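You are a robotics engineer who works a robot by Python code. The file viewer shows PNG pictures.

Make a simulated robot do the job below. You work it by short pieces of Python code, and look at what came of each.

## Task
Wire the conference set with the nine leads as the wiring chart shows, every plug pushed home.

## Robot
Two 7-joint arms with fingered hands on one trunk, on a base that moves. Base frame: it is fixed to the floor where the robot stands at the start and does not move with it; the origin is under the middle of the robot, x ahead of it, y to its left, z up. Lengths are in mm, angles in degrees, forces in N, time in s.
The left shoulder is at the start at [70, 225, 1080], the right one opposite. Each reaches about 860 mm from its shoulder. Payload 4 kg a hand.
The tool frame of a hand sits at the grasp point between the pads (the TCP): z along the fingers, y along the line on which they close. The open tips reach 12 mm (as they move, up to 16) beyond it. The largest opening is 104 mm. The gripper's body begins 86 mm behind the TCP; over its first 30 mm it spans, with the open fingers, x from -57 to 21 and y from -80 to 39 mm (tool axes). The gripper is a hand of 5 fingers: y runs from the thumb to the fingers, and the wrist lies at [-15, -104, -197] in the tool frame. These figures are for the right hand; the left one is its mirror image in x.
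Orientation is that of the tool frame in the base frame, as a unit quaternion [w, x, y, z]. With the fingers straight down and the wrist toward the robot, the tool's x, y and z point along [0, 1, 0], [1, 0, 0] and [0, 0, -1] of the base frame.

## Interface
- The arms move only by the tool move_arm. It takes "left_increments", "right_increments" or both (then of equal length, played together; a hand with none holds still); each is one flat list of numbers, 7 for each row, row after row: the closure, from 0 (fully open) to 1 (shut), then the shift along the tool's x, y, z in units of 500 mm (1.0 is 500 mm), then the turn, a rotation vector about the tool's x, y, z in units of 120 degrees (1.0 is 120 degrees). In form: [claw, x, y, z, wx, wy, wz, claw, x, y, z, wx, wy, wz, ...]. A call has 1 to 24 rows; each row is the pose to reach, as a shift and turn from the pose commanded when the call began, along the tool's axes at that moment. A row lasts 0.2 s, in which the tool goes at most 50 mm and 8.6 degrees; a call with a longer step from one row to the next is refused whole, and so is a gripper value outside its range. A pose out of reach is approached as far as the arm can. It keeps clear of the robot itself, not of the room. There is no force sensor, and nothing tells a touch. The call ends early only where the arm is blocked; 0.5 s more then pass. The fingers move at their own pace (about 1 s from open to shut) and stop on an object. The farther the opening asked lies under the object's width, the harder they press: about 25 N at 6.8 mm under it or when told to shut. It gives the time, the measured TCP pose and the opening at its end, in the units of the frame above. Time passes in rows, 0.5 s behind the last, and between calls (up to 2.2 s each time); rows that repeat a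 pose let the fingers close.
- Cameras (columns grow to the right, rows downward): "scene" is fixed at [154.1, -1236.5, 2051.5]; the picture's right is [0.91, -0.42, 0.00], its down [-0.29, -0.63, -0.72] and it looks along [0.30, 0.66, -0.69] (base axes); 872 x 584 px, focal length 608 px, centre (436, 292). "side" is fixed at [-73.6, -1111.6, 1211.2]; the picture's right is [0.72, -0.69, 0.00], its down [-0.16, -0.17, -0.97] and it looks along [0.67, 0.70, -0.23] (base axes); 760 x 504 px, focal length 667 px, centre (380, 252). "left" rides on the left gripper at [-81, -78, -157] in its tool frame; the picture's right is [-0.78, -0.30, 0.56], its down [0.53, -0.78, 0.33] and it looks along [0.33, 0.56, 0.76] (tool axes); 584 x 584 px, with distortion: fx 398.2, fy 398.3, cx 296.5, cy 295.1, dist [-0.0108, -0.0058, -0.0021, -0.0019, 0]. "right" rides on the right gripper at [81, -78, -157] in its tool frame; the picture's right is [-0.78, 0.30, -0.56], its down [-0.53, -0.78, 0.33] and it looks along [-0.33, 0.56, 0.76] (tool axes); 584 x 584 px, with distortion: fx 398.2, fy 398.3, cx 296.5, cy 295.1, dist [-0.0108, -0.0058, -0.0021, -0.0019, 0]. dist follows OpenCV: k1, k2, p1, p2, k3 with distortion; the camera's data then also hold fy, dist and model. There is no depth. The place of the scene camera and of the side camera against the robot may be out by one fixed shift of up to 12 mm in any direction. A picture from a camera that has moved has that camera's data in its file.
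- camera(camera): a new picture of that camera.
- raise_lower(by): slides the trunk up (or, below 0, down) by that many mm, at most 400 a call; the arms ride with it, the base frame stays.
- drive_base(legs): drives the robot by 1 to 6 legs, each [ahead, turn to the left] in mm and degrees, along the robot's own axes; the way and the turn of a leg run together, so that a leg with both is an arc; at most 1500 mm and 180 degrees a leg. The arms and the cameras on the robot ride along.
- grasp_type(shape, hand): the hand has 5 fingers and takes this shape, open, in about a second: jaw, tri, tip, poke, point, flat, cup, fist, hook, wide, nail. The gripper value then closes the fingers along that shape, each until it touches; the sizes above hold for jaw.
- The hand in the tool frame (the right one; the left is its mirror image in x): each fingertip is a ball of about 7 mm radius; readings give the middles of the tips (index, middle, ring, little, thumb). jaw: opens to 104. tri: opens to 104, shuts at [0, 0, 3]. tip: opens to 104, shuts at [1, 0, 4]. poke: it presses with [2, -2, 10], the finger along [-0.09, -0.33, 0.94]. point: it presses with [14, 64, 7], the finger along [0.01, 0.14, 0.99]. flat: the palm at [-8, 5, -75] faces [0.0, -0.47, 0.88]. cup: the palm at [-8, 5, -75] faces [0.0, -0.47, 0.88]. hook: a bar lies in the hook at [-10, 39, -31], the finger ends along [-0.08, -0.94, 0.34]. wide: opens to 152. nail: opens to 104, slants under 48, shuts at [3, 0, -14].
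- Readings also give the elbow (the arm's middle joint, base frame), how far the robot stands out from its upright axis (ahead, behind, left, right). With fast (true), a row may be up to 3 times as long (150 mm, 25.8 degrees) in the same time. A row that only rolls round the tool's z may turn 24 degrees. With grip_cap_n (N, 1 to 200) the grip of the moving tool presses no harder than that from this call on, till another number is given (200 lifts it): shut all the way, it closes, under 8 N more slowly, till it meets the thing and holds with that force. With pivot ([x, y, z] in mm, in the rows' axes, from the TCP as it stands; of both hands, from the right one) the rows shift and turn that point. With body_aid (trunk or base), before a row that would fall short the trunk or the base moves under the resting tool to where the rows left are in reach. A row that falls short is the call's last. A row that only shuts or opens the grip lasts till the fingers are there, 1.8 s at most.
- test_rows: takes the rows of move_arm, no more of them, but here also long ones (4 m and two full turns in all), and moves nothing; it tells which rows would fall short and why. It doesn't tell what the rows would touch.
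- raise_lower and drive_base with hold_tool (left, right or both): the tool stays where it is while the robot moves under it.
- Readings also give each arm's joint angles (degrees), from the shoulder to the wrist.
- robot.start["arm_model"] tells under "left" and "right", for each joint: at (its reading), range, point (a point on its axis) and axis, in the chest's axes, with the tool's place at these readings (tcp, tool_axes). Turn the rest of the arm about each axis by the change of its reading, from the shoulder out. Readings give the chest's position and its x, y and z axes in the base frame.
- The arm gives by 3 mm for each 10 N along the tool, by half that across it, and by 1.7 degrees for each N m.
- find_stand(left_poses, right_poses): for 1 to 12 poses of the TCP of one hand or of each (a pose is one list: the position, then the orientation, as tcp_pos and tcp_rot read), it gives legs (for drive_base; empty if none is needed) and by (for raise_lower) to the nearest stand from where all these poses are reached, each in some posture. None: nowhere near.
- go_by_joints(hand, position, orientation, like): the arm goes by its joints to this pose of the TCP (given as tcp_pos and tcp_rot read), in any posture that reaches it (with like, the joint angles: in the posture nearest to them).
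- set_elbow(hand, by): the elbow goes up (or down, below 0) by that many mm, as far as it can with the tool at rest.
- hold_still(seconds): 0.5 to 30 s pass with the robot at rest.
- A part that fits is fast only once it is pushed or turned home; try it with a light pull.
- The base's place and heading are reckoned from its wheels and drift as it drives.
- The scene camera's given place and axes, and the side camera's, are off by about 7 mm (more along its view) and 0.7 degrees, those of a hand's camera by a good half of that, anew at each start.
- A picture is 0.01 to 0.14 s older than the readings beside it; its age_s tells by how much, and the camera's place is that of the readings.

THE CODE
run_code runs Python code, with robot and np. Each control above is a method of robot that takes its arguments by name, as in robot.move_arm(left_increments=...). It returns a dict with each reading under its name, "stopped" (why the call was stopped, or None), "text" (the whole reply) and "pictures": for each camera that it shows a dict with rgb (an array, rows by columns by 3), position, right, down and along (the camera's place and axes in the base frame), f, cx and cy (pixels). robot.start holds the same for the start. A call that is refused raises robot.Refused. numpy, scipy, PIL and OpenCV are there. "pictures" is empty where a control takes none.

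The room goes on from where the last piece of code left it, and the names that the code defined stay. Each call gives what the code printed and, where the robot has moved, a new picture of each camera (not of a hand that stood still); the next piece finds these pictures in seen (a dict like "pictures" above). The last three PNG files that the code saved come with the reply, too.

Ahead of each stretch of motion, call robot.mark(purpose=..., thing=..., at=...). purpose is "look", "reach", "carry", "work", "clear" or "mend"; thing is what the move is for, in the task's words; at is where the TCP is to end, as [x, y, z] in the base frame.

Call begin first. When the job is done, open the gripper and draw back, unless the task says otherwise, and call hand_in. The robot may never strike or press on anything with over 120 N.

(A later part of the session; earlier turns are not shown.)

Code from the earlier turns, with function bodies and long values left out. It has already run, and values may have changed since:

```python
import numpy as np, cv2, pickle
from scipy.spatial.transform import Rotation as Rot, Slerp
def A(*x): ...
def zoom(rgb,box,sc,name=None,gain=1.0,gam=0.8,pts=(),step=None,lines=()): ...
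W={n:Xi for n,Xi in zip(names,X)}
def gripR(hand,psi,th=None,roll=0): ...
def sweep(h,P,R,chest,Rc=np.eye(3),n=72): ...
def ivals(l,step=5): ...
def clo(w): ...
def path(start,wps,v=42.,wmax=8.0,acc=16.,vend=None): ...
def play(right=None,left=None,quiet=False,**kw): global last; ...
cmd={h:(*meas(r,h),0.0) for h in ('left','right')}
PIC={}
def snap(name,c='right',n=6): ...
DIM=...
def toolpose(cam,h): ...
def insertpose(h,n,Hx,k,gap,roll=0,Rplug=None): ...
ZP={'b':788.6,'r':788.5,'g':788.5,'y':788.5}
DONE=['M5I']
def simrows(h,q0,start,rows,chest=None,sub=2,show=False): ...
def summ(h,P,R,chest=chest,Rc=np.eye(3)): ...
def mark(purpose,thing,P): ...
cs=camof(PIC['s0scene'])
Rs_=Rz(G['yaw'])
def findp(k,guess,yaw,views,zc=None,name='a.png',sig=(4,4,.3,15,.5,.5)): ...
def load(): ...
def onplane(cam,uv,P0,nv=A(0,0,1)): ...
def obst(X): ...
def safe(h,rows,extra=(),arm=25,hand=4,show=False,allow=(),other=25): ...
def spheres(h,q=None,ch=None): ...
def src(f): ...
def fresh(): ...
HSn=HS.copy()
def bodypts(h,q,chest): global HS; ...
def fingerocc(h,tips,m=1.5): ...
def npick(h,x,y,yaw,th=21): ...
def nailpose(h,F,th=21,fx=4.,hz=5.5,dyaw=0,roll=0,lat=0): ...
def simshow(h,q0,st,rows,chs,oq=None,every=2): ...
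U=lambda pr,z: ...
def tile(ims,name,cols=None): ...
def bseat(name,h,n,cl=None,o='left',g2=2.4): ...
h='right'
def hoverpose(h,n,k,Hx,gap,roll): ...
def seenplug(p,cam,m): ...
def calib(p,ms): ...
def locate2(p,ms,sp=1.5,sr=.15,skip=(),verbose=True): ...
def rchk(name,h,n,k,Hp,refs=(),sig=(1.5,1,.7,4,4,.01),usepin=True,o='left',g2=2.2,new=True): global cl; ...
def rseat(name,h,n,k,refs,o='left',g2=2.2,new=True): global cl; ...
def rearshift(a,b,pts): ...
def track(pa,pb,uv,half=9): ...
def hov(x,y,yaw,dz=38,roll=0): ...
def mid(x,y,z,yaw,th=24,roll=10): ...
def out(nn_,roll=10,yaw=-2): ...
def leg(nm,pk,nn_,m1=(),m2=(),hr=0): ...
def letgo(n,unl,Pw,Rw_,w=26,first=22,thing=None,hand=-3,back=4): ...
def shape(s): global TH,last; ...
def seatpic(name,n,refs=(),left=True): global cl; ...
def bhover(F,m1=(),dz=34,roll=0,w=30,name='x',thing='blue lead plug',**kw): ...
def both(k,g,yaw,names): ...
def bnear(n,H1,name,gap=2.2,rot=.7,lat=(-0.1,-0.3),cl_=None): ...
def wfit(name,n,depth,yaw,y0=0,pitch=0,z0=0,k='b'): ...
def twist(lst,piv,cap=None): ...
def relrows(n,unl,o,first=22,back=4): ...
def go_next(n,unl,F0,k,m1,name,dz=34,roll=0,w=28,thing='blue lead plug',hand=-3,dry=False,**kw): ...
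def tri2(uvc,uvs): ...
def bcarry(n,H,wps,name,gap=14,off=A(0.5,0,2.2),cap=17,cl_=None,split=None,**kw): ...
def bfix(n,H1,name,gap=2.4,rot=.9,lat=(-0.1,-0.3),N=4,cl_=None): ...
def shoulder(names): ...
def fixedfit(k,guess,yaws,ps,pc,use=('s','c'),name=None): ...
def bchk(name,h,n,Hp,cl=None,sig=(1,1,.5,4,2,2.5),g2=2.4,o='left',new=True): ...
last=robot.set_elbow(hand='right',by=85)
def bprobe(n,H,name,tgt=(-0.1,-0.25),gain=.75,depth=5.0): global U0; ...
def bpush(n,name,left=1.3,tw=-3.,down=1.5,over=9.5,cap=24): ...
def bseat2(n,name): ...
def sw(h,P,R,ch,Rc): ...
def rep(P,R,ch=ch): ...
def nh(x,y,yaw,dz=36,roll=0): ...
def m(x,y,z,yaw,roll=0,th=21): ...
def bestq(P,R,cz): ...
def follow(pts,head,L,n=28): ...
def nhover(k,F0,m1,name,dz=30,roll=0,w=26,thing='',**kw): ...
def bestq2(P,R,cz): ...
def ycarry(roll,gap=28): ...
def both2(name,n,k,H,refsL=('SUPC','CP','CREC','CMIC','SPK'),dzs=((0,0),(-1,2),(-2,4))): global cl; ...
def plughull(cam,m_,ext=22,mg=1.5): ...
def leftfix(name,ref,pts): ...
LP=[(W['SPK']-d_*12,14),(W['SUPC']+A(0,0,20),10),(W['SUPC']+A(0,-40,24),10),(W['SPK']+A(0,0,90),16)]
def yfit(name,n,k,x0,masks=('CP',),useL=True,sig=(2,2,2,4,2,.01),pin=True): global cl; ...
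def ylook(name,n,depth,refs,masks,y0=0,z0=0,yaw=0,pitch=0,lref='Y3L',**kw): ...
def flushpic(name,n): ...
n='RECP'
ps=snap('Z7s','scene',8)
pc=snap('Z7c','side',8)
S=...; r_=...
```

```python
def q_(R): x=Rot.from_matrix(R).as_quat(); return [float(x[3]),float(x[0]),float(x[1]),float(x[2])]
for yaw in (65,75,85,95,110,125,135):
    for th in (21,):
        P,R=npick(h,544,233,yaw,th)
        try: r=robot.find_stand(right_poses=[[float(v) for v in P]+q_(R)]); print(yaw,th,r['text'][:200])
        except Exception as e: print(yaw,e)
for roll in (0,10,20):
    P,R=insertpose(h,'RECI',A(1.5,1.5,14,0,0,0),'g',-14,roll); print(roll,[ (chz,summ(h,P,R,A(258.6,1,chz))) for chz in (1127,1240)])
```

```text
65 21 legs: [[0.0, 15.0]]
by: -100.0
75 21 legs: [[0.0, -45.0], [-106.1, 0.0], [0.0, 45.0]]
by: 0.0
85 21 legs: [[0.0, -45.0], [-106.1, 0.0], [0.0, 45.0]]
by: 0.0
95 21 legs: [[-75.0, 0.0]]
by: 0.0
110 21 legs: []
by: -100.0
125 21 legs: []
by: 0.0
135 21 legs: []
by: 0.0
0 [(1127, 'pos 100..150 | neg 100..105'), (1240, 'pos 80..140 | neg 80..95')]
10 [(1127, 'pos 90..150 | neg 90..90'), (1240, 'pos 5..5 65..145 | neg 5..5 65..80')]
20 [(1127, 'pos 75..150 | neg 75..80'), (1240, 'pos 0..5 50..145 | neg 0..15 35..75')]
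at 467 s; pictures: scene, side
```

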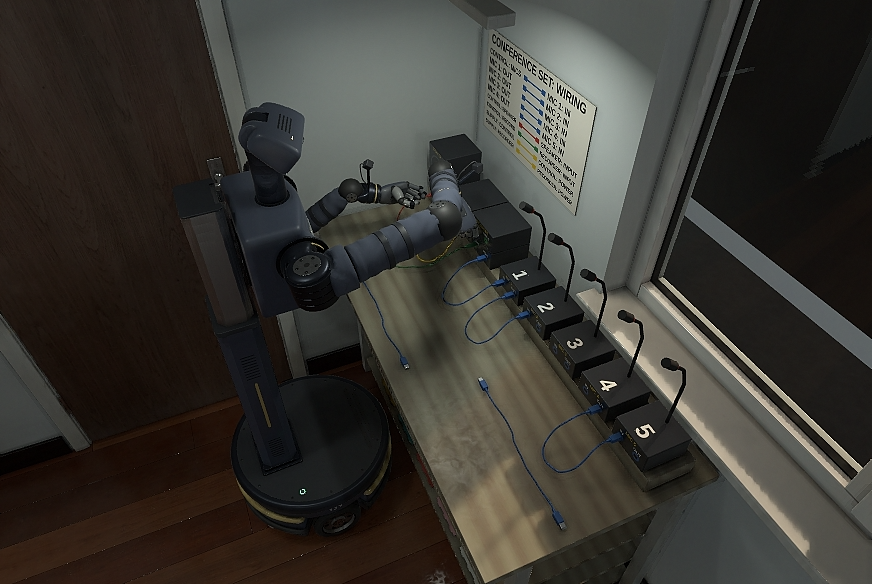

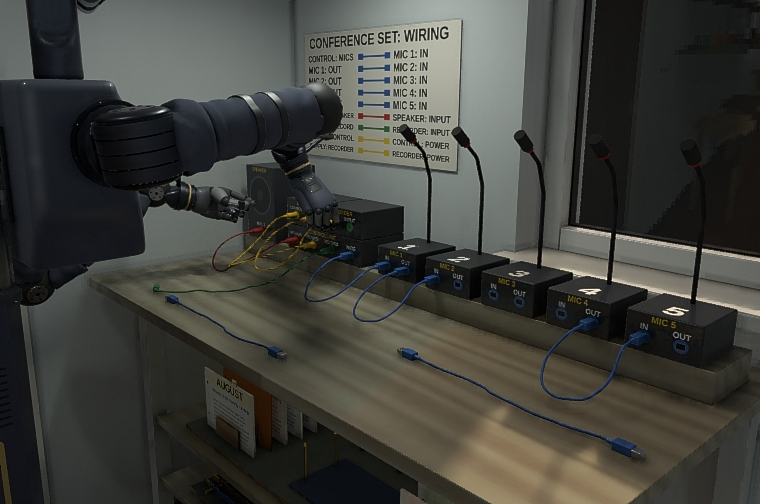

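```python
def tipsat(w):
    best=None
    for k_,p_ in PIC.items():
        r_=p_.get('r')
        if r_ is None or 'right_fingertips' not in r_: continue
        t=np.array(r_['right_fingertips']); s=np.linalg.norm(t[0]-t[4])
        if k_ in ('Z1','Y1','Y2','Y7','E9'): print(k_,s,t.tolist())
tipsat(26)
for chz in (1127,1160,1190):
    ch=A(258.6,1,chz); So,ro=spheres('left',None,ch)
    for (x,y,yaw) in ((575,255,135),(575,255,145),(530,255,135),(530,255,145),(512,225,120),(512,225,130),(512,225,140),(498,235,140)):
        P,R=npick(h,x,y,yaw); S_=[s for s in sweep(h,P,R,ch) if s[1][5]>0 and s[1][1]<90 and s[3]>4 and s[0]>25]
        if not S_: print(chz,x,y,yaw,'none'); continue
        s=max(S_,key=lambda s:s[3]); S,r_=spheres(h,s[1],ch)
        print(chz,x,y,yaw,ivals([s_[0] for s_ in S_]),np.round(s[1]),'el',np.round(s[2]),'m %.0f'%s[3],'other %.0f'%(np.linalg.norm(S[:,None]-So[None],axis=2)-r_[:,None]-ro[None]).min())
```

```text
Y1 40.54269354643325 [[3.1, 19.7, -13.9], [-8.8, -3.6, -46.7], [-24.6, -7.0, -55.7], [-36.2, -8.0, -62.2], [1.6, -20.8, -15.0]]
Y2 25.115931199141315 [[3.7, 11.1, -13.9], [-8.8, -3.6, -46.7], [-24.6, -7.0, -55.7], [-36.2, -8.0, -62.2], [3.3, -14.0, -14.7]]
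Y7 20.990950431078627 [[3.0, 8.5, -13.1], [-9.1, -1.8, -58.6], [-24.8, -4.1, -64.6], [-37.0, -5.9, -69.6], [0.8, -12.2, -15.8]]
E9 115.00108695138495 [[0.2, 56.1, 2.5], [-8.9, -4.3, -47.2], [-25.8, -6.8, -55.9], [-36.2, -8.0, -62.2], [0.2, -58.9, 2.0]]
Z1 39.080046059338265 [[2.1, 19.7, -12.7], [-8.5, -4.0, -48.7], [-24.8, -7.8, -55.3], [-35.8, -8.8, -61.2], [1.4, -19.3, -15.1]]
1127 575 255 135 30..125 [  64.   -4.  -99.   98. -144.   53. -104.] el [ 622. -183.  980.] m 19 other 7
1127 575 255 145 30..125 [  57.   -3.  -91.   94. -136.   53. -127.] el [ 604. -189.  948.] m 20 other 17
1127 530 255 135 40..115 [  71.   -8. -108.  103. -148.   54.  -87.] el [ 633. -161. 1015.] m 15 other 21
1127 530 255 145 30..120 [  53.   -3.  -92.  100. -143.   58. -122.] el [ 589. -185.  927.] m 20 other 31
1127 512 225 120 75..110 [  82.  -14. -119.  112. -154.   65.  -53.] el [ 640. -129. 1072.] m 9 other 38
1127 512 225 130 60..115 [  82.  -10. -118.  111. -154.   55.  -63.] el [ 645. -147. 1072.] m 10 other 48
1127 512 225 140 30..125 [  71.   -3. -109.  109. -149.   52.  -90.] el [ 637. -187. 1013.] m 15 other 57
1127 498 235 140 35..115 [  71.   -6. -110.  109. -150.   54.  -88.] el [ 634. -172. 1013.] m 14 other 51
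1160 575 255 135 30..120 [  68.   -6. -109.   94. -147.   46.  -95.] el [ 629. -172. 1033.] m 17 other 17
1160 575 255 145 30..125 [  51.   -2.  -90.   91. -139.   51. -132.] el [ 585. -190.  954.] m 21 other 26
1160 530 255 135 45..110 [  71.  -10. -115.   99. -152.   49.  -81.] el [ 631. -151. 1049.] m 12 other 17
1160 530 255 145 30..115 [  58.   -4. -101.   97. -144.   49. -115.] el [ 603. -182.  981.] m 19 other 27
1160 512 225 120 95..105 [  82.  -17. -125.  108. -158.   61.  -47.] el [ 635. -113. 1103.] m 6 other 34
1160 512 225 130 75..115 [  78.  -11. -122.  108. -158.   53.  -62.] el [ 640. -143. 1085.] m 6 other 45
1160 512 225 140 30..115 [  64.   -2. -110.  106. -153.   51.  -94.] el [ 622. -193. 1012.] m 11 other 54
1160 498 235 140 40..115 [  64.   -5. -111.  105. -154.   52.  -91.] el [ 621. -178. 1012.] m 10 other 48
1190 575 255 135 30..115 [  66.   -6. -111.   90. -150.   43.  -94.] el [ 622. -168. 1048.] m 14 other 30
1190 575 255 145 30..120 [  46.   -3.  -88.   87. -141.   50. -137.] el [ 565. -189.  962.] m 20 other 42
1190 530 255 135 50..110 [  65.   -9. -114.   96. -156.   48.  -85.] el [ 619. -157. 1047.] m 8 other 24
1190 530 255 145 30..115 [  59.   -5. -106.   93. -146.   44. -111.] el [ 605. -176. 1016.] m 18 other 34
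1190 512 225 120 none
1190 512 225 130 none
1190 512 225 140 35..100 [  55.    0. -106.  102. -156.   51. -103.] el [ 595. -206.  996.] m 8 other 59
1190 498 235 140 45..100 [  58.   -3. -110.  102. -157.   51.  -95.] el [ 604. -185. 1012.] m 7 other 53
at 467 s; pictures: none, as the robot has not moved
```

```python
PL,RL,cL=cmd['left']; print(PL,np.round(RL,2),cL)
ch=np.array(last['chest position']); qL=np.array(last['left_joint angles'])
tests=[(575,255,138),(530,255,138),(505,230,138)]
def rq(x,y,yaw,dz=0):
    P,R=npick(h,x,y,yaw); S_=[s for s in sweep(h,P+A(0,0,dz),R,ch) if s[1][5]>0 and s[1][1]<90 and s[3]>4 and s[0]>25]; return max(S_,key=lambda s:s[3])[1]
RS=[spheres(h,rq(*t,dz),ch) for t in tests for dz in (0,35)]
for dP in ((0,0,0),(0,0,60),(0,0,90),(20,0,90),(0,20,90),(0,0,120),(-20,10,120)):
    rowsL=path(cmd['left'],[(PL+A(*dP)+A(0,0,.01),RL,cL)],v=25)
    o_=simrows('left',qL,cmd['left'],rowsL,chest=ch,sub=1); So,ro=spheres('left',o_[-1][0],ch)
    print(dP,np.round(o_[-1][0]),'elbow',np.round(o_[-1][2]),'max y %.0f'%max(x[2][1] for x in o_),[round((np.linalg.norm(S[:,None]-So[None],axis=2)-r_[:,None]-ro[None]).min()) for S,r_ in RS],{k_:round((v-ro).min()) for k_,v in obst(So).items() if (v-ro).min()<70})
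So,ro=spheres('left'); S,r_=RS[0]; D=np.linalg.norm(S[:,None]-So[None],axis=2)-r_[:,None]-ro[None]; i,j=np.unravel_index(D.argmin(),D.shape); print(i,j,S[i],r_[i],So[j],ro[j])
```

```text
[772.09 178.94 946.09] [[-0.24  0.77  0.58]
 [ 0.12  0.62 -0.77]
 [-0.96 -0.12 -0.24]] 0.7596153846153846
(0, 0, 0) [ -4.  20.  -0. 135.  22. -53.  90.] elbow [325. 338. 817.] max y 338 [8, 12, 22, 24, 51, 39] {'table': 67, 'wall': 58, 'handle': 22}
(0, 0, 60) [  6.  21.   1. 139.  24. -66.  94.] elbow [376. 347. 824.] max y 347 [23, 15, 26, 28, 58, 57] {'table': 47, 'wall': 48, 'handle': 19}
(0, 0, 90) [ 11.  22.   1. 141.  25. -73.  96.] elbow [406. 351. 833.] max y 351 [29, 23, 37, 31, 53, 53] {'table': 25, 'wall': 42, 'handle': 32}
(20, 0, 90) [ 14.  22.  -0. 137.  25. -72.  95.] elbow [421. 349. 836.] max y 349 [29, 23, 38, 39, 47, 47] {'table': 17, 'wall': 44, 'handle': 44}
(0, 20, 90) [ 10.  25.   5. 140.  30. -71.  96.] elbow [397. 369. 839.] max y 369 [48, 42, 53, 48, 64, 59] {'table': 37, 'wall': 24, 'handle': 12}
(0, 0, 120) [ 18.  23.   1. 141.  27. -79.  98.] elbow [439. 356. 845.] max y 356 [40, 27, 40, 38, 47, 46] {'table': 14, 'wall': 37, 'handle': 54}
(-20, 10, 120) [ 15.  25.   5. 144.  31. -80.  98.] elbow [422. 366. 844.] max y 366 [50, 38, 50, 44, 56, 54] {'table': 22, 'wall': 27, 'handle': 34}
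20 29 [510.28 209.81 949.14] 24.0 [520.07 284.81 957.74] 42.0
at 467 s; pictures: none, as the robot has not moved
```

```python
TB=A(1.5,-20,-15)
def thumbat(x,y,z,yaw,th,roll): R=gripR(h,yaw,th,roll); return A(x,y,z)-R@TB,R
def u2(a_): return A(np.cos(np.radians(a_)),np.sin(np.radians(a_)),0)
So,ro=spheres('left')
for th,roll,yaw in ((21,0,138),(21,-10,138),(21,10,138),(28,-10,138),(28,10,138),(28,-12,145),(28,-12,132),(21,-15,138)):
    o_=[]
    for (x,y,z) in ((563,233,826),(563,233,790.5),(540,245,790.5),(514,238,790.5)):
        P,R=thumbat(x,y,z,yaw,th,roll); S_=[s for s in sweep(h,P,R,ch) if s[1][5]>0 and s[1][1]<90 and s[3]>4 and s[0]>25]
        if not S_: o_.append('none'); continue
        s=max(S_,key=lambda s:s[3]); S,r_=spheres(h,s[1],ch); o_.append('%s m%.0f o%.0f'%(ivals([s_[0] for s_ in S_]),s[3],(np.linalg.norm(S[:,None]-So[None],axis=2)-r_[:,None]-ro[None]).min()))
    print(th,roll,yaw,o_,'index dz %.1f'%((R@A(2.5,19.7,-13.3))[2]-(R@TB)[2]))
```

```text
21 0 138 ['30..130 m21 o17', '30..125 m21 o15', '30..120 m18 o11', '30..115 m16 o25'] index dz -1.2
21 -10 138 ['30..110 m10 o25', '40..85 m6 o40', 'none', 'none'] index dz 5.7
21 10 138 ['30..125 m17 o-12', '30..125 m17 o-8', '30..115 m15 o-17', '30..115 m16 o2'] index dz -8.1
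28 -10 138 ['30..95 m14 o31', '30..85 m12 o49', '30..75 m8 o44', 'none'] index dz 5.9
28 10 138 ['30..130 m20 o-10', '30..130 m20 o-2', '30..120 m18 o-7', '30..120 m19 o6'] index dz -7.9
28 -12 145 ['30..100 m22 o29', '30..90 135..135 m21 o60', '30..85 m16 o53', '30..75 m12 o60'] index dz 7.2
28 -12 132 ['none', 'none', 'none', 'none'] index dz 7.2
21 -15 138 ['none', 'none', 'none', 'none'] index dz 9.1
at 467 s; pictures: none, as the robot has not moved
```

```python
o=clo(26); unl=(-12.3,2.2,-13.9)
P,R,c=cmd[h]; P1=W[n]+Rs_@np.array(unl)
pre=[((P+P1)/2,R,c),(P1,R,c),(P1,R,o)]
NY,NT,NR=146,27,-9
Hn_=thumbat(563,233,826,NY,NT,NR)
def approach(wps,v=40):
    return path((P1,R,o),[(P1-R[:,2]*20+A(-5,0,0),R,o)]+[(a_,b_,o) for a_,b_ in wps]+[(*Hn_,o)],v=v,acc=13)
B0=A(533,205,0)
def sweeprows(st,B0,a0,a1,rad=38,z=790.5,v=9):
    wp=[]
    for a_ in np.linspace(a0,a1,5):
        Q=B0+rad*u2(a_); wp.append((*thumbat(Q[0],Q[1],z,NY,NT,NR),o))
    return path(st,[wp[0]],v=16,acc=8,vend=4)+path(wp[0],wp[1:],v=v,acc=5)
for wps in ([m(770,20,935,25,14),m(670,60,900,85,5)],[m(780,0,940,25,16),m(680,30,900,80,12),m(600,140,860,130,0,24)],[m(770,-10,940,25,20),m(660,20,890,85,15),m(590,140,855,135,0,25)]):
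    body=approach(wps); sw=sweeprows(body[-1],B0,42,120)
    Ph=nh(508,226,138); up=path(sw[-1],[(sw[-1][0]+A(0,0,22),sw[-1][1],o),(*Ph,o)],v=20)
    dn=path(up[-1],[(*npick(h,508,226,138),o)],v=12)
    print(len(pre+body),len(sw)); simshow(h,last['right_joint angles'],cmd[h],pre+body+sw+up+dn,ch,None,every=4)
```

```text
26 13
   0 [868.  38. 903.] [  98.   -1. -107.   70.  -98.   89.   -7.] 0.0 [ 653. -197. 1171.]
   4 [847.  32. 923.] [ 101.    1. -106.   77.  -97.   91.   -4.] 0.0 [ 651. -212. 1186.]
   8 [765.  20. 935.] [ 107.   10. -107.  105. -103.   88.  -14.] 0.0 [ 642. -264. 1219.]
   12 [711.  34. 921.] [ 108.   14. -109.  119. -115.   79.  -30.] 0.0 [ 636. -287. 1224.]
   16 [662.  67. 896.] [ 106.   15. -114.  127. -131.   65.  -45.] 0.0 [ 639. -291. 1211.]
   20 [609. 145. 858.] [ 100.    7. -117.  122. -147.   48.  -58.] 0.0 [ 653. -249. 1174.]
   24 [572. 248. 818.] [  91.   -5. -120.  103. -158.   25.  -69.] 0.0 [ 653. -177. 1122.]
   28 [569. 252. 788.] [  85.   -6. -121.   99. -162.   23.  -70.] 0.0 [ 651. -175. 1091.]
   32 [562. 258. 780.] [  83.   -7. -121.   98. -163.   24.  -70.] 0.0 [ 649. -169. 1081.]
   36 [530. 263. 780.] [  81.   -8. -119.  102. -164.   30.  -71.] 0.0 [ 645. -162. 1066.]
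   40 [520. 254. 806.] [  85.   -7. -117.  107. -158.   35.  -71.] 0.0 [ 649. -164. 1089.]
   44 [510. 226. 791.] [  88.  -10. -119.  111. -150.   46.  -68.] 0.0 [ 647. -147. 1107.]
   46 [510. 226. 773.] [  85.  -11. -120.  110. -152.   46.  -68.] 0.0 [ 646. -146. 1092.]
47 rows err 0.0 margin 0 end 12 step 9 {'table': -2, 'plinth': 70, 'stack': 3, 'other': 27}
27 13
   0 [868.  38. 903.] [  98.   -1. -107.   70.  -98.   89.   -7.] 0.0 [ 653. -197. 1171.]
   4 [848.  31. 923.] [ 101.    1. -106.   77.  -97.   91.   -4.] 0.0 [ 651. -213. 1186.]
   8 [774.   0. 940.] [ 107.   15. -106.  106. -103.   86.  -17.] 0.0 [ 637. -291. 1218.]
   12 [717.  13. 919.] [ 107.   21. -108.  119. -112.   75.  -36.] 0.0 [ 630. -323. 1213.]
   16 [663.  42. 893.] [ 104.   22. -112.  127. -125.   61.  -53.] 0.0 [ 631. -333. 1195.]
   20 [616. 107. 871.] [ 100.   16. -115.  125. -137.   45.  -70.] 0.0 [ 645. -299. 1174.]
   24 [575. 229. 825.] [  88.   -0. -115.  106. -149.   28.  -81.] 0.0 [ 656. -204. 1109.]
   28 [570. 253. 799.] [  83.   -3. -116.  100. -153.   25.  -82.] 0.0 [ 651. -187. 1077.]
   32 [567. 253. 780.] [  79.   -3. -117.   99. -156.   25.  -83.] 0.0 [ 647. -187. 1058.]
   36 [538. 264. 780.] [  77.   -5. -115.  101. -158.   30.  -82.] 0.0 [ 642. -175. 1045.]
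   40 [522. 259. 789.] [  77.   -5. -115.  104. -159.   34.  -81.] 0.0 [ 643. -178. 1044.]
   44 [510. 226. 803.] [  84.   -7. -114.  112. -147.   50.  -76.] 0.0 [ 648. -163. 1084.]
   47 [510. 226. 773.] [  80.   -8. -116.  110. -151.   49.  -76.] 0.0 [ 644. -162. 1062.]
48 rows err 0.0 margin 4 end 13 step 10 {'table': -2, 'plinth': 70, 'stack': 3, 'other': 27}
27 13
   0 [868.  38. 903.] [  98.   -1. -107.   70.  -98.   89.   -7.] 0.0 [ 653. -197. 1171.]
   4 [847.  31. 924.] [ 101.    2. -106.   77.  -97.   91.   -4.] 0.0 [ 651. -214. 1187.]
   8 [761. -10. 939.] [ 107.   20. -105.  110. -102.   84.  -18.] 0.0 [ 632. -317. 1214.]
   12 [701.   2. 914.] [ 105.   25. -108.  122. -111.   73.  -39.] 0.0 [ 624. -345. 1204.]
   16 [648.  29. 884.] [ 102.   26. -111.  129. -123.   59.  -59.] 0.0 [ 626. -352. 1184.]
   20 [606.  96. 867.] [  98.   19. -114.  125. -134.   43.  -77.] 0.0 [ 642. -316. 1163.]
   24 [573. 227. 825.] [  86.    1. -114.  106. -146.   29.  -87.] 0.0 [ 655. -212. 1097.]
   28 [570. 253. 799.] [  80.   -2. -114.  100. -151.   27.  -88.] 0.0 [ 649. -193. 1064.]
   32 [567. 253. 780.] [  77.   -2. -114.   99. -153.   26.  -88.] 0.0 [ 645. -192. 1047.]
   36 [538. 264. 780.] [  74.   -4. -113.  101. -156.   31.  -87.] 0.0 [ 640. -181. 1032.]
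   40 [522. 259. 789.] [  74.   -4. -112.  104. -157.   35.  -86.] 0.0 [ 640. -184. 1030.]
   44 [510. 226. 803.] [  80.   -6. -111.  112. -147.   52.  -80.] 0.0 [ 646. -171. 1064.]
   47 [510. 226. 773.] [  76.   -6. -114.  110. -151.   51.  -80.] 0.0 [ 642. -171. 1044.]
48 rows err 0.0 margin 6 end 13 step 11 {'table': -2, 'plinth': 70, 'stack': 3, 'other': 27}
at 467 s; pictures: none, as the robot has not moved
```

```python
Pb,Rb=m(812,18,936,6,20)
part1=pre+path((P1,R,o),[(P1-R[:,2]*20+A(-5,0,0),R,o),(Pb,Rb,o)],v=28,acc=12)
part2=path((Pb,Rb,o),[(a_,b_,o) for a_,b_ in [m(760,-10,936,29,20),m(660,20,890,85,15),m(590,140,855,135,0,25)]]+[(*Hn_,o)],v=42,acc=14)
print(len(part1),len(part2))
if safe(h,part1+part2,hand=-3,other=20):
    mark('clear','plug in RECORDER POWER',Pb); play(right=part1)
    p8=snap('Z8',h,4); p8L=snap('Z8L','left',5)
    mark('reach','green lead plug',Hn_[0]); play(right=part2)
    p=snap('G1',h,5); cam=locate2(p,[]); occ=fingerocc(h,np.array(last[h+'_fingertips']))
    FG=findp('g',A(544,233),65,[(p,cam,occ)],name=fresh())
    cam8=locate2(p8,['CP','SUPR','M1I','CMIC']); leftfix('Z8L','Z3L',LP); flushpic('Z8',n)
```

```text
8 22
30 rows; err 0.0 margin 15 end 16 step 7 q [  83.   -2. -113.  101. -148.   27.  -87.] elbow [ 652. -192. 1079.] {('table', 'hand'): 35, ('stack', 'hand'): 3} other (27, 29, 15) | every row is in reach 
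r t469.4 [812.2  19.4 938.2] err [0.2 1.4 2.2] [ 0.19 -0.15  0.35] w 26.1 q [ 104.    8. -104.   90.  -97.   91.   -4.] el [ 648. -250. 1203.] cz 1128.1
r t474.3 [569.7 254.2 816.2] err [-1.04 -0.06  0.94] [-0.08 -0.25 -0.03] w 26.3 q [  78.   -1. -108.  102. -144.   31.  -97.] el [ 650. -202. 1050.] cz 1128.6
plug [543.38 233.25 788.59  59.28   0.07   0.01] sd [0.08 0.12 0.28 0.31 0.49 0.5 ] mad 0.20
  along -0.5 -> [543.26 233.07 788.83  59.26   0.13   0.03] mad 0.15
  fix [ 0.72 -0.73 -1.81  0.21  0.09  0.15] {'RECI': [0.1, 0.2], '*CP': [-0.2, 0.1], '*SUPR': [0.0, -0.2], '*M1I': [0.1, -0.4]}
  left: shifts [[0.24, 0.08], [0.25, 0.04], [0.28, 0.02], [0.01, 0.02]] res [[0.02, -0.01], [0.02, 0.03], [-0.02, -0.01], [-0.02, -0.0]]
at 474 s; pictures: scene, right, side, v1157.png, v1158.png
```

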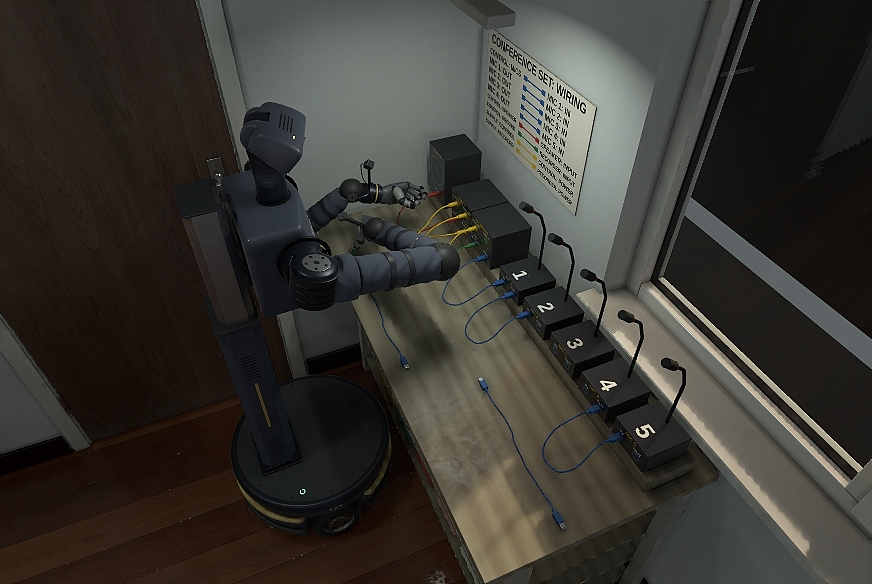

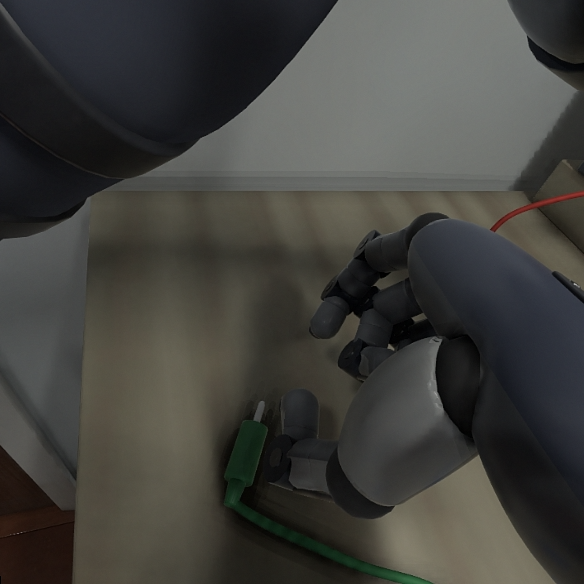

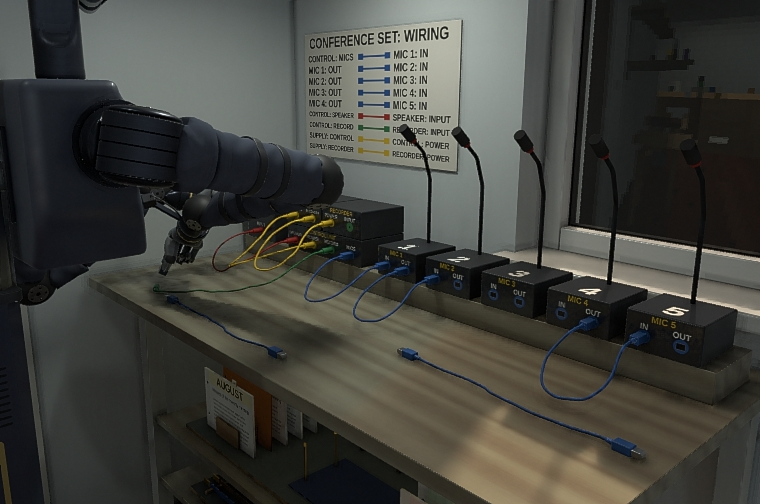

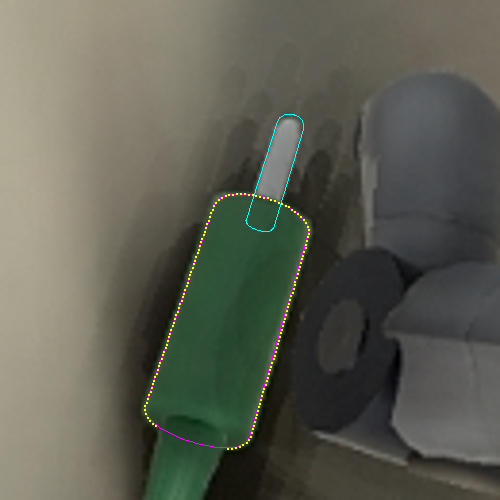

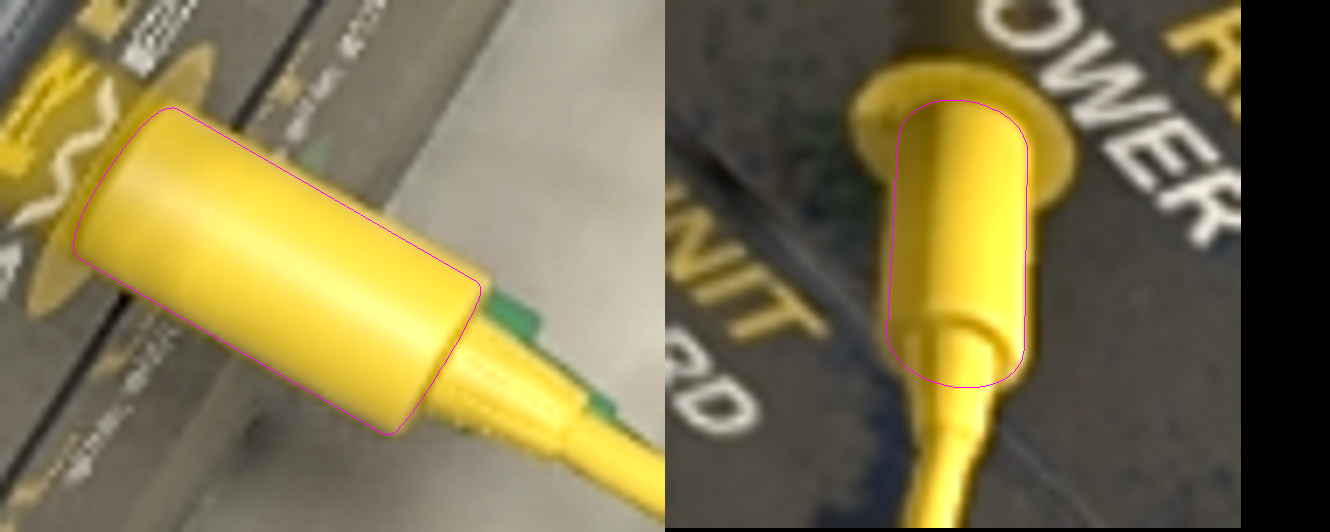

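```python
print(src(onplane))
for uv in ((231,503),(260,522),(300,540),(350,560),(425,581),(72,580),(82,380),(92,196)): print(uv,onplane(cam,uv,785.5))
Pt,Rt=toolpose(cam,h); print(Pt-cmd[h][0]); t=np.array(last['right_fingertips']); print(t[4],Pt+Rt@t[4])
print(np.round(HSn if isinstance(HSn,np.ndarray) else np.array([np.r_[a_,b_] for a_,b_ in HSn])))
pc=snap('G1c','side',8); pL=snap('G1L','left',4)
u=cs.proj(Pt+Rt@t[4]); tile([zoom(pc['rgb'],(130,240,230,310),10,None,2.2,step=10),zoom(p['rgb'],(190,360,390,584),3.5,None,2.2,step=20)],fresh())
```

```text
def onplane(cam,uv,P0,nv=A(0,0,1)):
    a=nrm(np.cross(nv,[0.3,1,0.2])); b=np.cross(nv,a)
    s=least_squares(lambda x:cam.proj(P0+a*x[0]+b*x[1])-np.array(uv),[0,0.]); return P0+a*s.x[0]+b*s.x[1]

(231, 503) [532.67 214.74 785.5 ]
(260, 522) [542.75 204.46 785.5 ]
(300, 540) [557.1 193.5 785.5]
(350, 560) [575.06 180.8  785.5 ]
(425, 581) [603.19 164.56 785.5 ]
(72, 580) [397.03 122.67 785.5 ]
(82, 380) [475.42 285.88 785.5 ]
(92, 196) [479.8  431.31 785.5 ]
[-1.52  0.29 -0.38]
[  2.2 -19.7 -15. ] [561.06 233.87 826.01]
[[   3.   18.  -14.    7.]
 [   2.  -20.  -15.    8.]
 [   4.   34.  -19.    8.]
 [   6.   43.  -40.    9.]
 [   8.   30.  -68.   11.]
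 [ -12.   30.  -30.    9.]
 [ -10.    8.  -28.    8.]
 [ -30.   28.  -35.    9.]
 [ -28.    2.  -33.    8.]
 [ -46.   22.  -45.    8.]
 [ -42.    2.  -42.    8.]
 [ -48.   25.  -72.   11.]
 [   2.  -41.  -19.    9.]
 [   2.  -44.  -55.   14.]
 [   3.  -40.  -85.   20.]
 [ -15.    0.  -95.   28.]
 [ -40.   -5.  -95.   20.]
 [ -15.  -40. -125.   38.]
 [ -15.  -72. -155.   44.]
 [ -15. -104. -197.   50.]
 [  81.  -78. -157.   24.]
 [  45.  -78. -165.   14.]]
at 474 s; pictures: v1159.png
```

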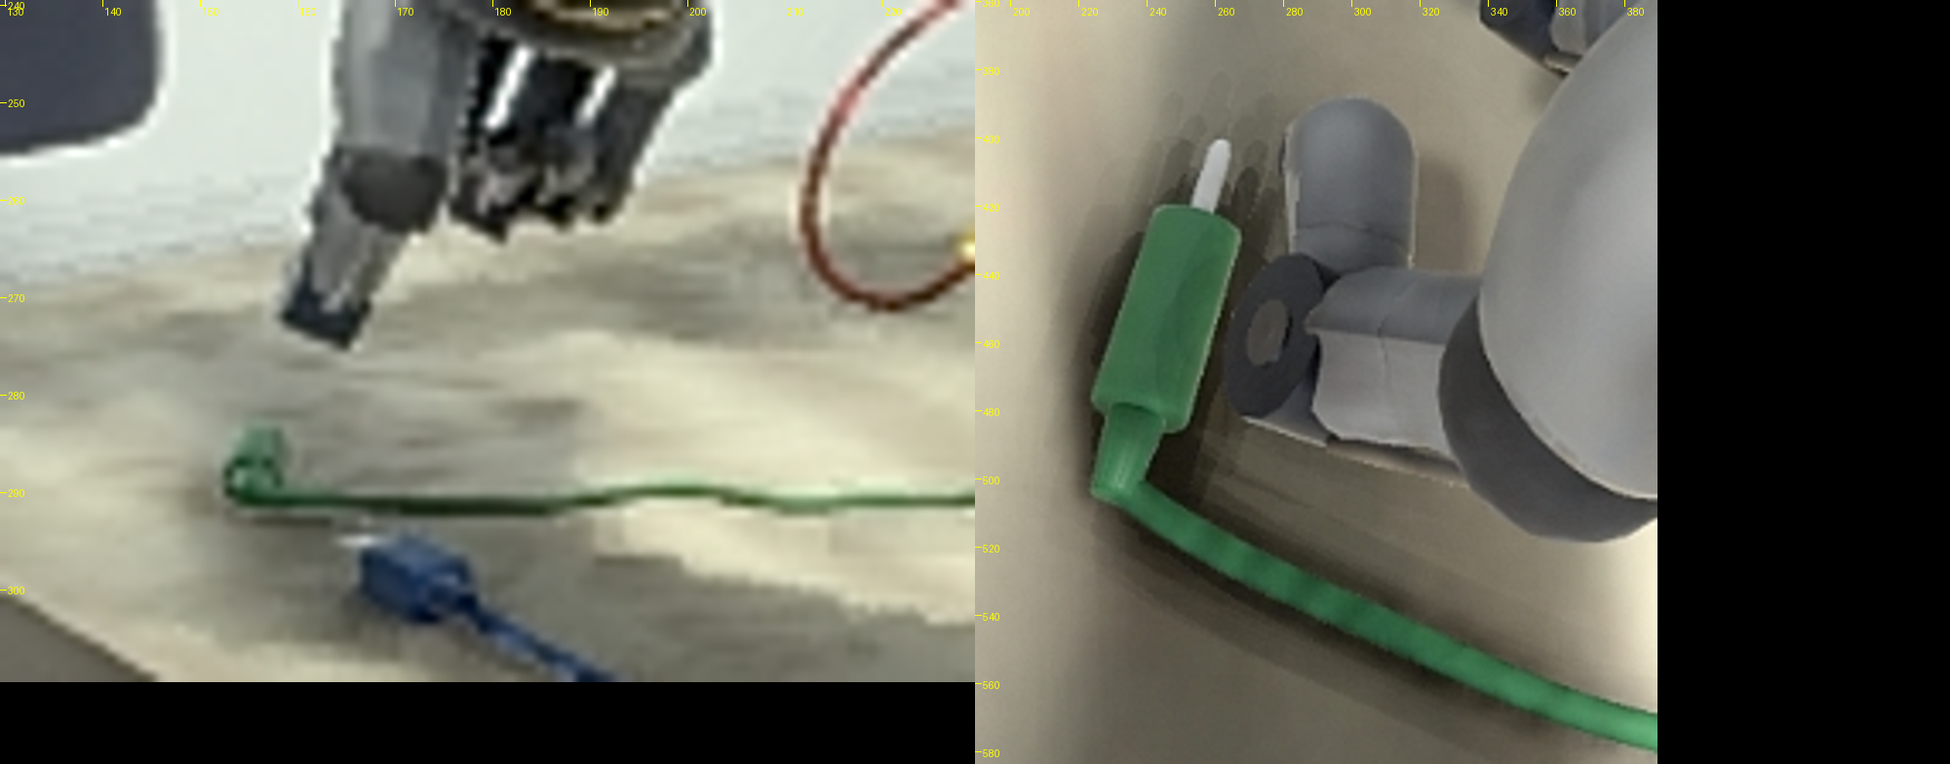

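```python
seen_={}
for k_,p_ in PIC.items():
    r_=p_.get('r')
    if r_ is None or 'right_fingertips' not in r_: continue
    t=np.array(r_['right_fingertips']); s=round(np.linalg.norm(t[0]-t[4]))
    if s>33: seen_.setdefault((s,t[0][2]<-5),(k_,t[0].tolist(),t[4].tolist()))
for k_ in sorted(seen_): print(k_,seen_[k_])
IB=A(2.5,27.5,-12)
def indexat(x,y,z,yaw,th,roll): R=gripR(h,yaw,th,roll); return A(x,y,z)-R@IB,R
So,ro=spheres('left'); ch=np.array(last['chest position'])
for th,roll,yaw in ((21,0,138),(21,3,140),(21,3,146),(18,3,140),(24,3,140)):
    o_=[]
    for (x,y,z) in ((563,233,820),(563,233,790.5),(540,248,790.5),(514,243,790.5)):
        P,R=indexat(x,y,z,yaw,th,roll); S_=[s for s in sweep(h,P,R,ch) if s[1][5]>0 and s[1][1]<90 and s[3]>4 and s[0]>25]
        if not S_: o_.append('none'); continue
        s=max(S_,key=lambda s:s[3]); S,r_=spheres(h,s[1],ch); o_.append('%s m%.0f o%.0f'%(ivals([s_[0] for s_ in S_]),s[3],(np.linalg.norm(S[:,None]-So[None],axis=2)-r_[:,None]-ro[None]).min()))
    print(th,roll,yaw,o_)
```

```text
(34, np.False_) ('iRb10', [0.6, 16.4, 4.0], [-0.5, -18.0, 3.0])
(36, np.False_) ('hRa2', [-0.4, 17.5, 3.3], [0.1, -18.0, 3.1])
(36, np.True_) ('N2', [3.4, 17.7, -13.7], [3.9, -18.1, -15.1])
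(37, np.False_) ('B1', [-0.2, 17.8, 3.4], [0.1, -19.1, 3.1])
(37, np.True_) ('N1', [3.4, 17.7, -13.7], [2.0, -19.7, -15.0])
(39, np.False_) ('tRa', [-0.1, 18.9, 3.7], [1.1, -20.1, 3.1])
(39, np.True_) ('nRa', [2.0, 18.8, -14.3], [3.2, -20.1, -15.3])
(41, np.False_) ('z10', [-0.3, 19.6, 3.2], [-0.1, -21.1, 3.1])
(41, np.True_) ('Y1', [3.1, 19.7, -13.9], [1.6, -20.8, -15.0])
(42, np.False_) ('iRa6', [0.3, 21.0, 4.3], [-0.2, -20.8, 3.3])
(43, np.False_) ('D9', [-0.3, 21.1, 2.9], [-0.4, -22.1, 2.2])
(43, np.True_) ('N11L', [1.8, 20.9, -13.7], [2.4, -22.4, -14.5])
(44, np.False_) ('E1', [-0.9, 21.9, 3.7], [0.4, -22.2, 2.5])
(45, np.False_) ('j11', [-0.5, 22.3, 4.0], [0.2, -22.3, 2.7])
(47, np.False_) ('h1', [1.6, 22.9, 3.6], [0.0, -24.3, 3.3])
(49, np.False_) ('B7', [0.5, 24.2, 3.8], [0.3, -24.5, 3.6])
(115, np.False_) ('B18L', [-0.4, 56.3, 3.3], [0.2, -59.1, 1.5])
(116, np.False_) ('N0', [0.1, 57.7, 1.9], [-0.2, -58.7, 2.1])
21 0 138 ['30..135 m21 o52', '30..125 m17 o58', '30..125 m15 o51', '40..120 m12 o59']
21 3 140 ['30..135 m25 o48', '30..130 m24 o52', '30..125 m21 o48', '30..120 m18 o58']
21 3 146 ['30..140 m26 o45', '30..135 m26 o58', '30..125 m23 o52', '30..125 m22 o58']
18 3 140 ['30..135 m24 o45', '30..130 m23 o49', '30..120 m20 o43', '35..115 m18 o54']
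24 3 140 ['30..135 m26 o50', '30..130 m25 o55', '30..125 m22 o49', '30..125 m19 o61']
at 474 s; pictures: none, as the robot has not moved
```

```python
NY,NT,NR=141,21,3; o2=clo(38); IB=A(2.5,25.5,-13.2); off=Pt-cmd[h][0]
B0=A(532.7,214.7,0)
def ia(Q,z): P_,R_=indexat(Q[0],Q[1],z,NY,NT,NR); return (P_-off,R_,o2)
Q0=B0+34.2*u2(27)
down=path(cmd[h],[ia(Q0+A(2,-1,0),812),ia(Q0,791.3)],v=20,acc=8,vend=4)
sw=path(down[-1],[ia(B0+33*u2(a_),791.3) for a_ in (45,65,85,102,116)],v=9,acc=5)
if safe(h,down+sw,allow=('table',),other=20):
    mark('reach','green lead plug',down[-1][0]); play(right=down)
    p=snap('G2',h,4); cam=locate2(p,[]); Pt2,Rt2=toolpose(cam,h); t=np.array(last['right_fingertips']); print(t[0],t[4],Pt2+Rt2@t[0],Pt2+Rt2@t[4],load())
```

```text
16 rows; err 0.0 margin 17 end 17 step 5 q [  77.   -6. -112.  109. -143.   50.  -87.] elbow [ 643. -169. 1046.] {('table', 'hand'): 4} other (28, 0, 15) | every row is in reach 
r t476.3 [547.2 208.6 779.9] err [ 0.83 -2.52  0.09] [-0.11  0.12  0.21] w 36.8 q [  77.   -1. -109.  107. -138.   46.  -97.] el [ 648. -203. 1046.] cz 1127.0
[  2.2  26.2 -12.5] [  1.1 -26.8 -15.1] [565.52 230.13 790.26] [534.01 187.67 794.98] [-2.3   0.05 -0.03]
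at 476 s; pictures: scene, right, side
```

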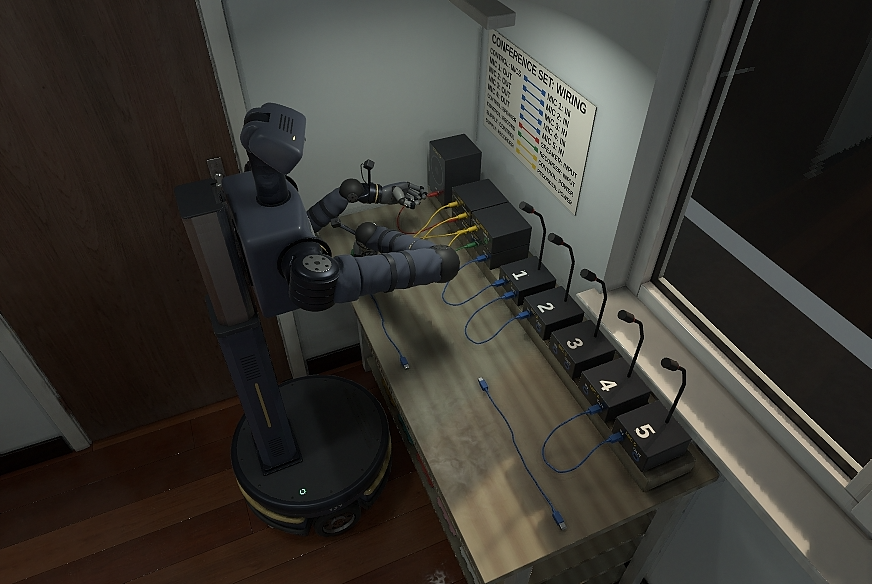

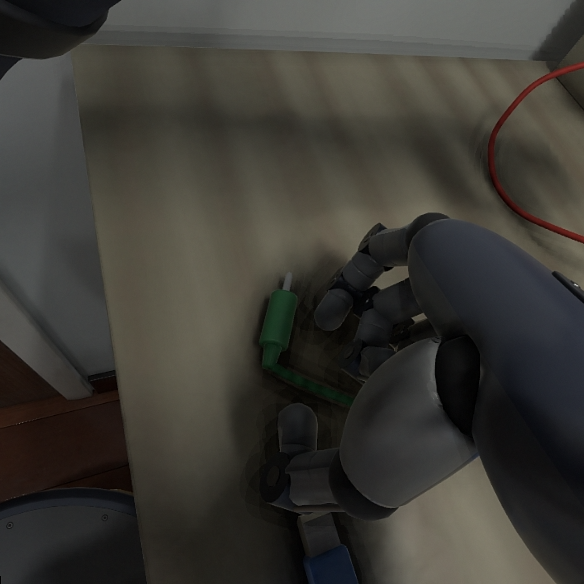

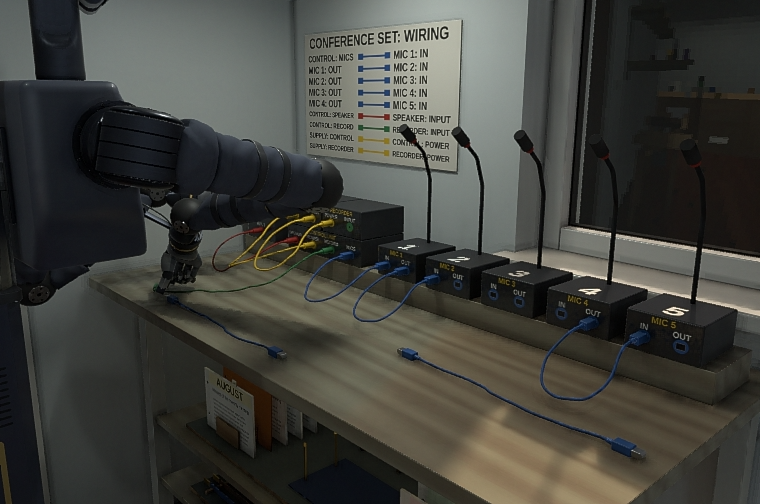

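```python
off=off+A(1.2,0,-.4)
sw=path(cmd[h],[ia(B0+33*u2(a_),791.3) for a_ in (45,65,85,102,116)],v=9,acc=5)
if safe(h,sw,allow=('table',),other=20):
    mark('work','green lead plug',sw[-1][0]); play(right=sw)
    p=snap('G3',h,5); cam=locate2(p,[]); Pt2,Rt2=toolpose(cam,h); t=np.array(last['right_fingertips']); print(t[0],t[4],Pt2+Rt2@t[0],Pt2+Rt2@t[4],load())
    tile([zoom(p['rgb'],(170,250,400,480),4,None,2.4,step=20)],fresh())
```

```text
8 rows; err 0.0 margin 18 end 18 step 1 q [  73.   -5. -109.  109. -143.   53.  -91.] elbow [ 639. -175. 1027.] {('table', 'hand'): 4} other None | every row is in reach 
r t478.1 [501.5 224.4 780.6] err [ 1.27 -0.85  0.39] [ 0.03 -0.19  0.19] w 36.8 q [  62.   -2. -101.  110. -144.   60. -103.] el [ 617. -192.  972.] cz 1126.8
[  2.2  26.2 -12.5] [  1.1 -26.8 -15.1] [520.47 244.25 792.21] [488.9  201.86 797.02] [-2.3  -0.53  0.54]
at 478 s; pictures: scene, right, side, v1160.png
```

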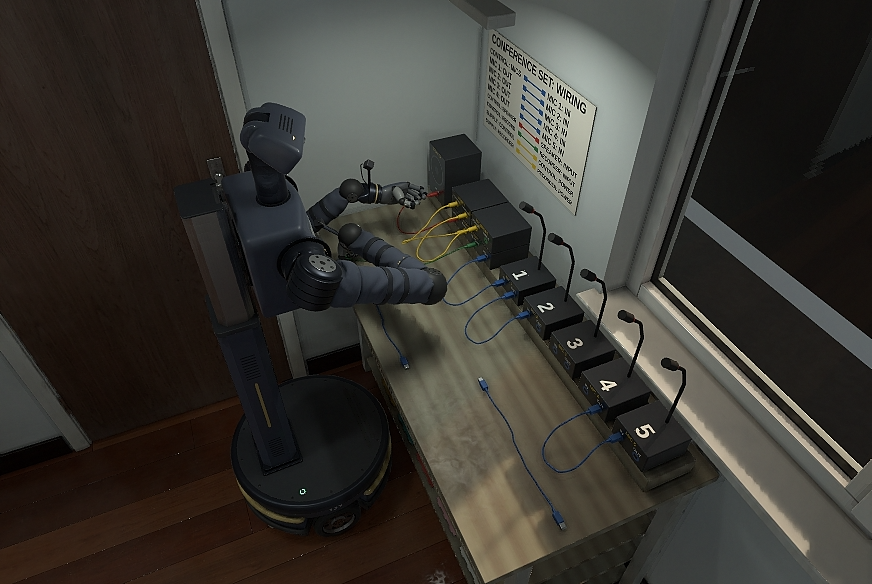

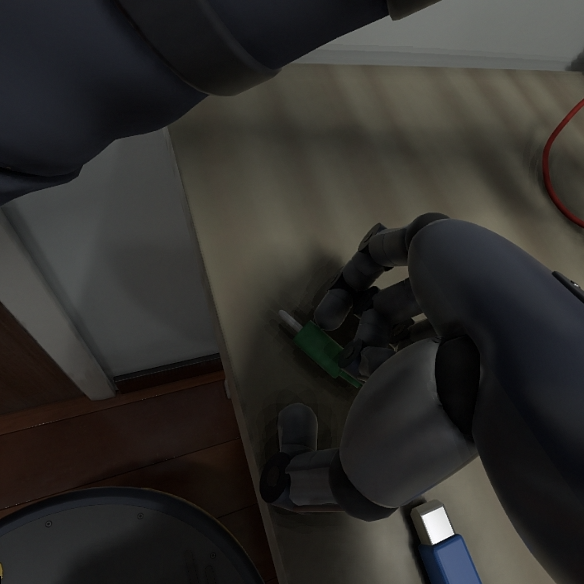

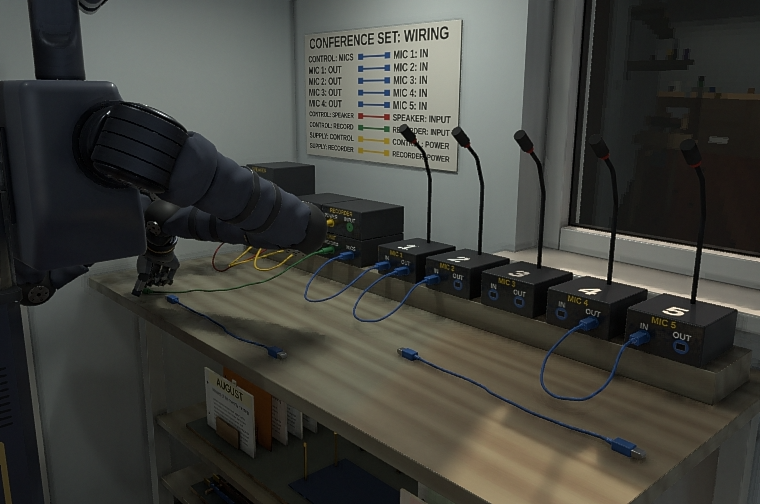

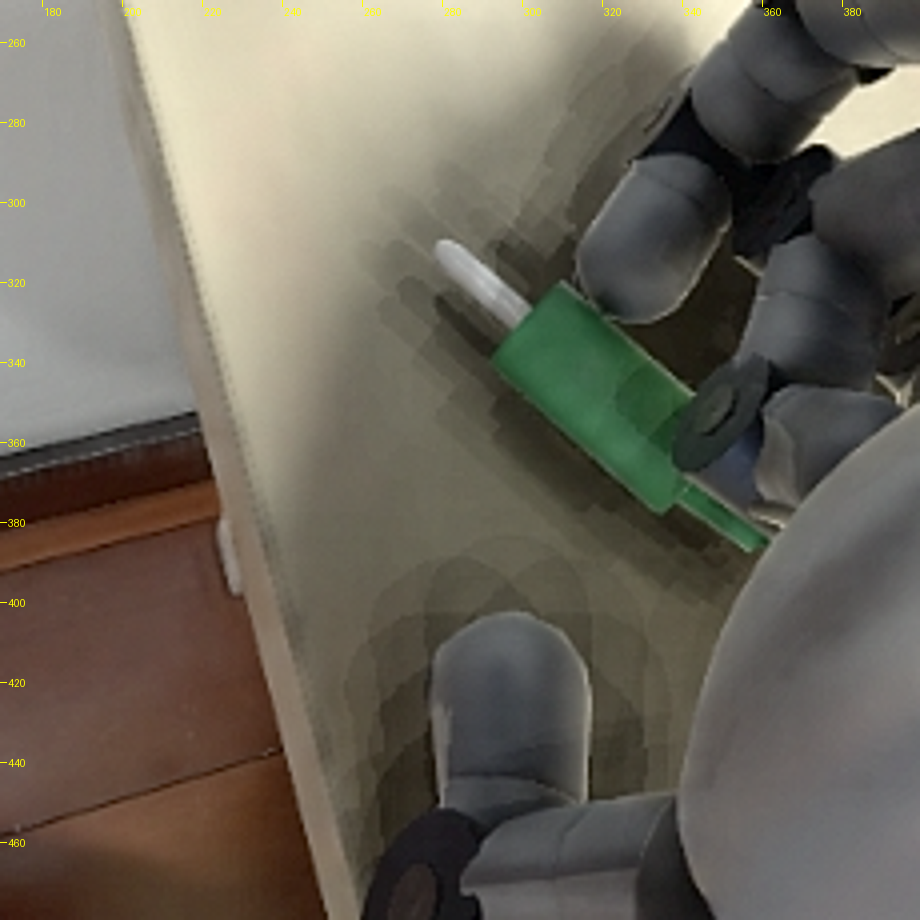

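```python
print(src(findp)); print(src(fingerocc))
occ=fingerocc(h,t)+[np.array([[335,335],[365,325],[400,380],[365,392],[335,368]],float)]
try:
    FG=findp('g',A(520,232),124,[(p,cam,occ)],name=fresh())
except Exception as e: print(e)
for yaw in (120,124,128,132):
    P_,R_=npick(h,519,231,yaw); print(yaw,summ(h,P_,R_,np.array(last['chest position'])))
```

```text
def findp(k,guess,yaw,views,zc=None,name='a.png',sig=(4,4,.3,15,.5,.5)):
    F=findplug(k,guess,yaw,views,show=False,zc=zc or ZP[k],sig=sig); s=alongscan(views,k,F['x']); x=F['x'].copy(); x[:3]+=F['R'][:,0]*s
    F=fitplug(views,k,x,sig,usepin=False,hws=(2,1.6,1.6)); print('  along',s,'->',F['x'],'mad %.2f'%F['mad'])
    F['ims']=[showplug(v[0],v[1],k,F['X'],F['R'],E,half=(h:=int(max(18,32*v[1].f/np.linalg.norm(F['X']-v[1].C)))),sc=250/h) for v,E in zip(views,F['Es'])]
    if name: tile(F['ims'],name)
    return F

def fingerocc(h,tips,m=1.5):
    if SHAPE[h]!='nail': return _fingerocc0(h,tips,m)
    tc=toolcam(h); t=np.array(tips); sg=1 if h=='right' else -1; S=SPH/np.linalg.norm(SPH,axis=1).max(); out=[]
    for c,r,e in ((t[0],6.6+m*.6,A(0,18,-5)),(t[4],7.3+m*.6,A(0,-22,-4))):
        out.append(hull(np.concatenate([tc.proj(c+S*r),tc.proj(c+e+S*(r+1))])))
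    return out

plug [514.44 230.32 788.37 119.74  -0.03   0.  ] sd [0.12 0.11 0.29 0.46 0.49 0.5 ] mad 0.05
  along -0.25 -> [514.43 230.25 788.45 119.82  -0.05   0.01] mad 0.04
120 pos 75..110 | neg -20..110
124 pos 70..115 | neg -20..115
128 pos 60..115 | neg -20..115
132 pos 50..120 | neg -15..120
at 478 s; pictures: v1161.png
```

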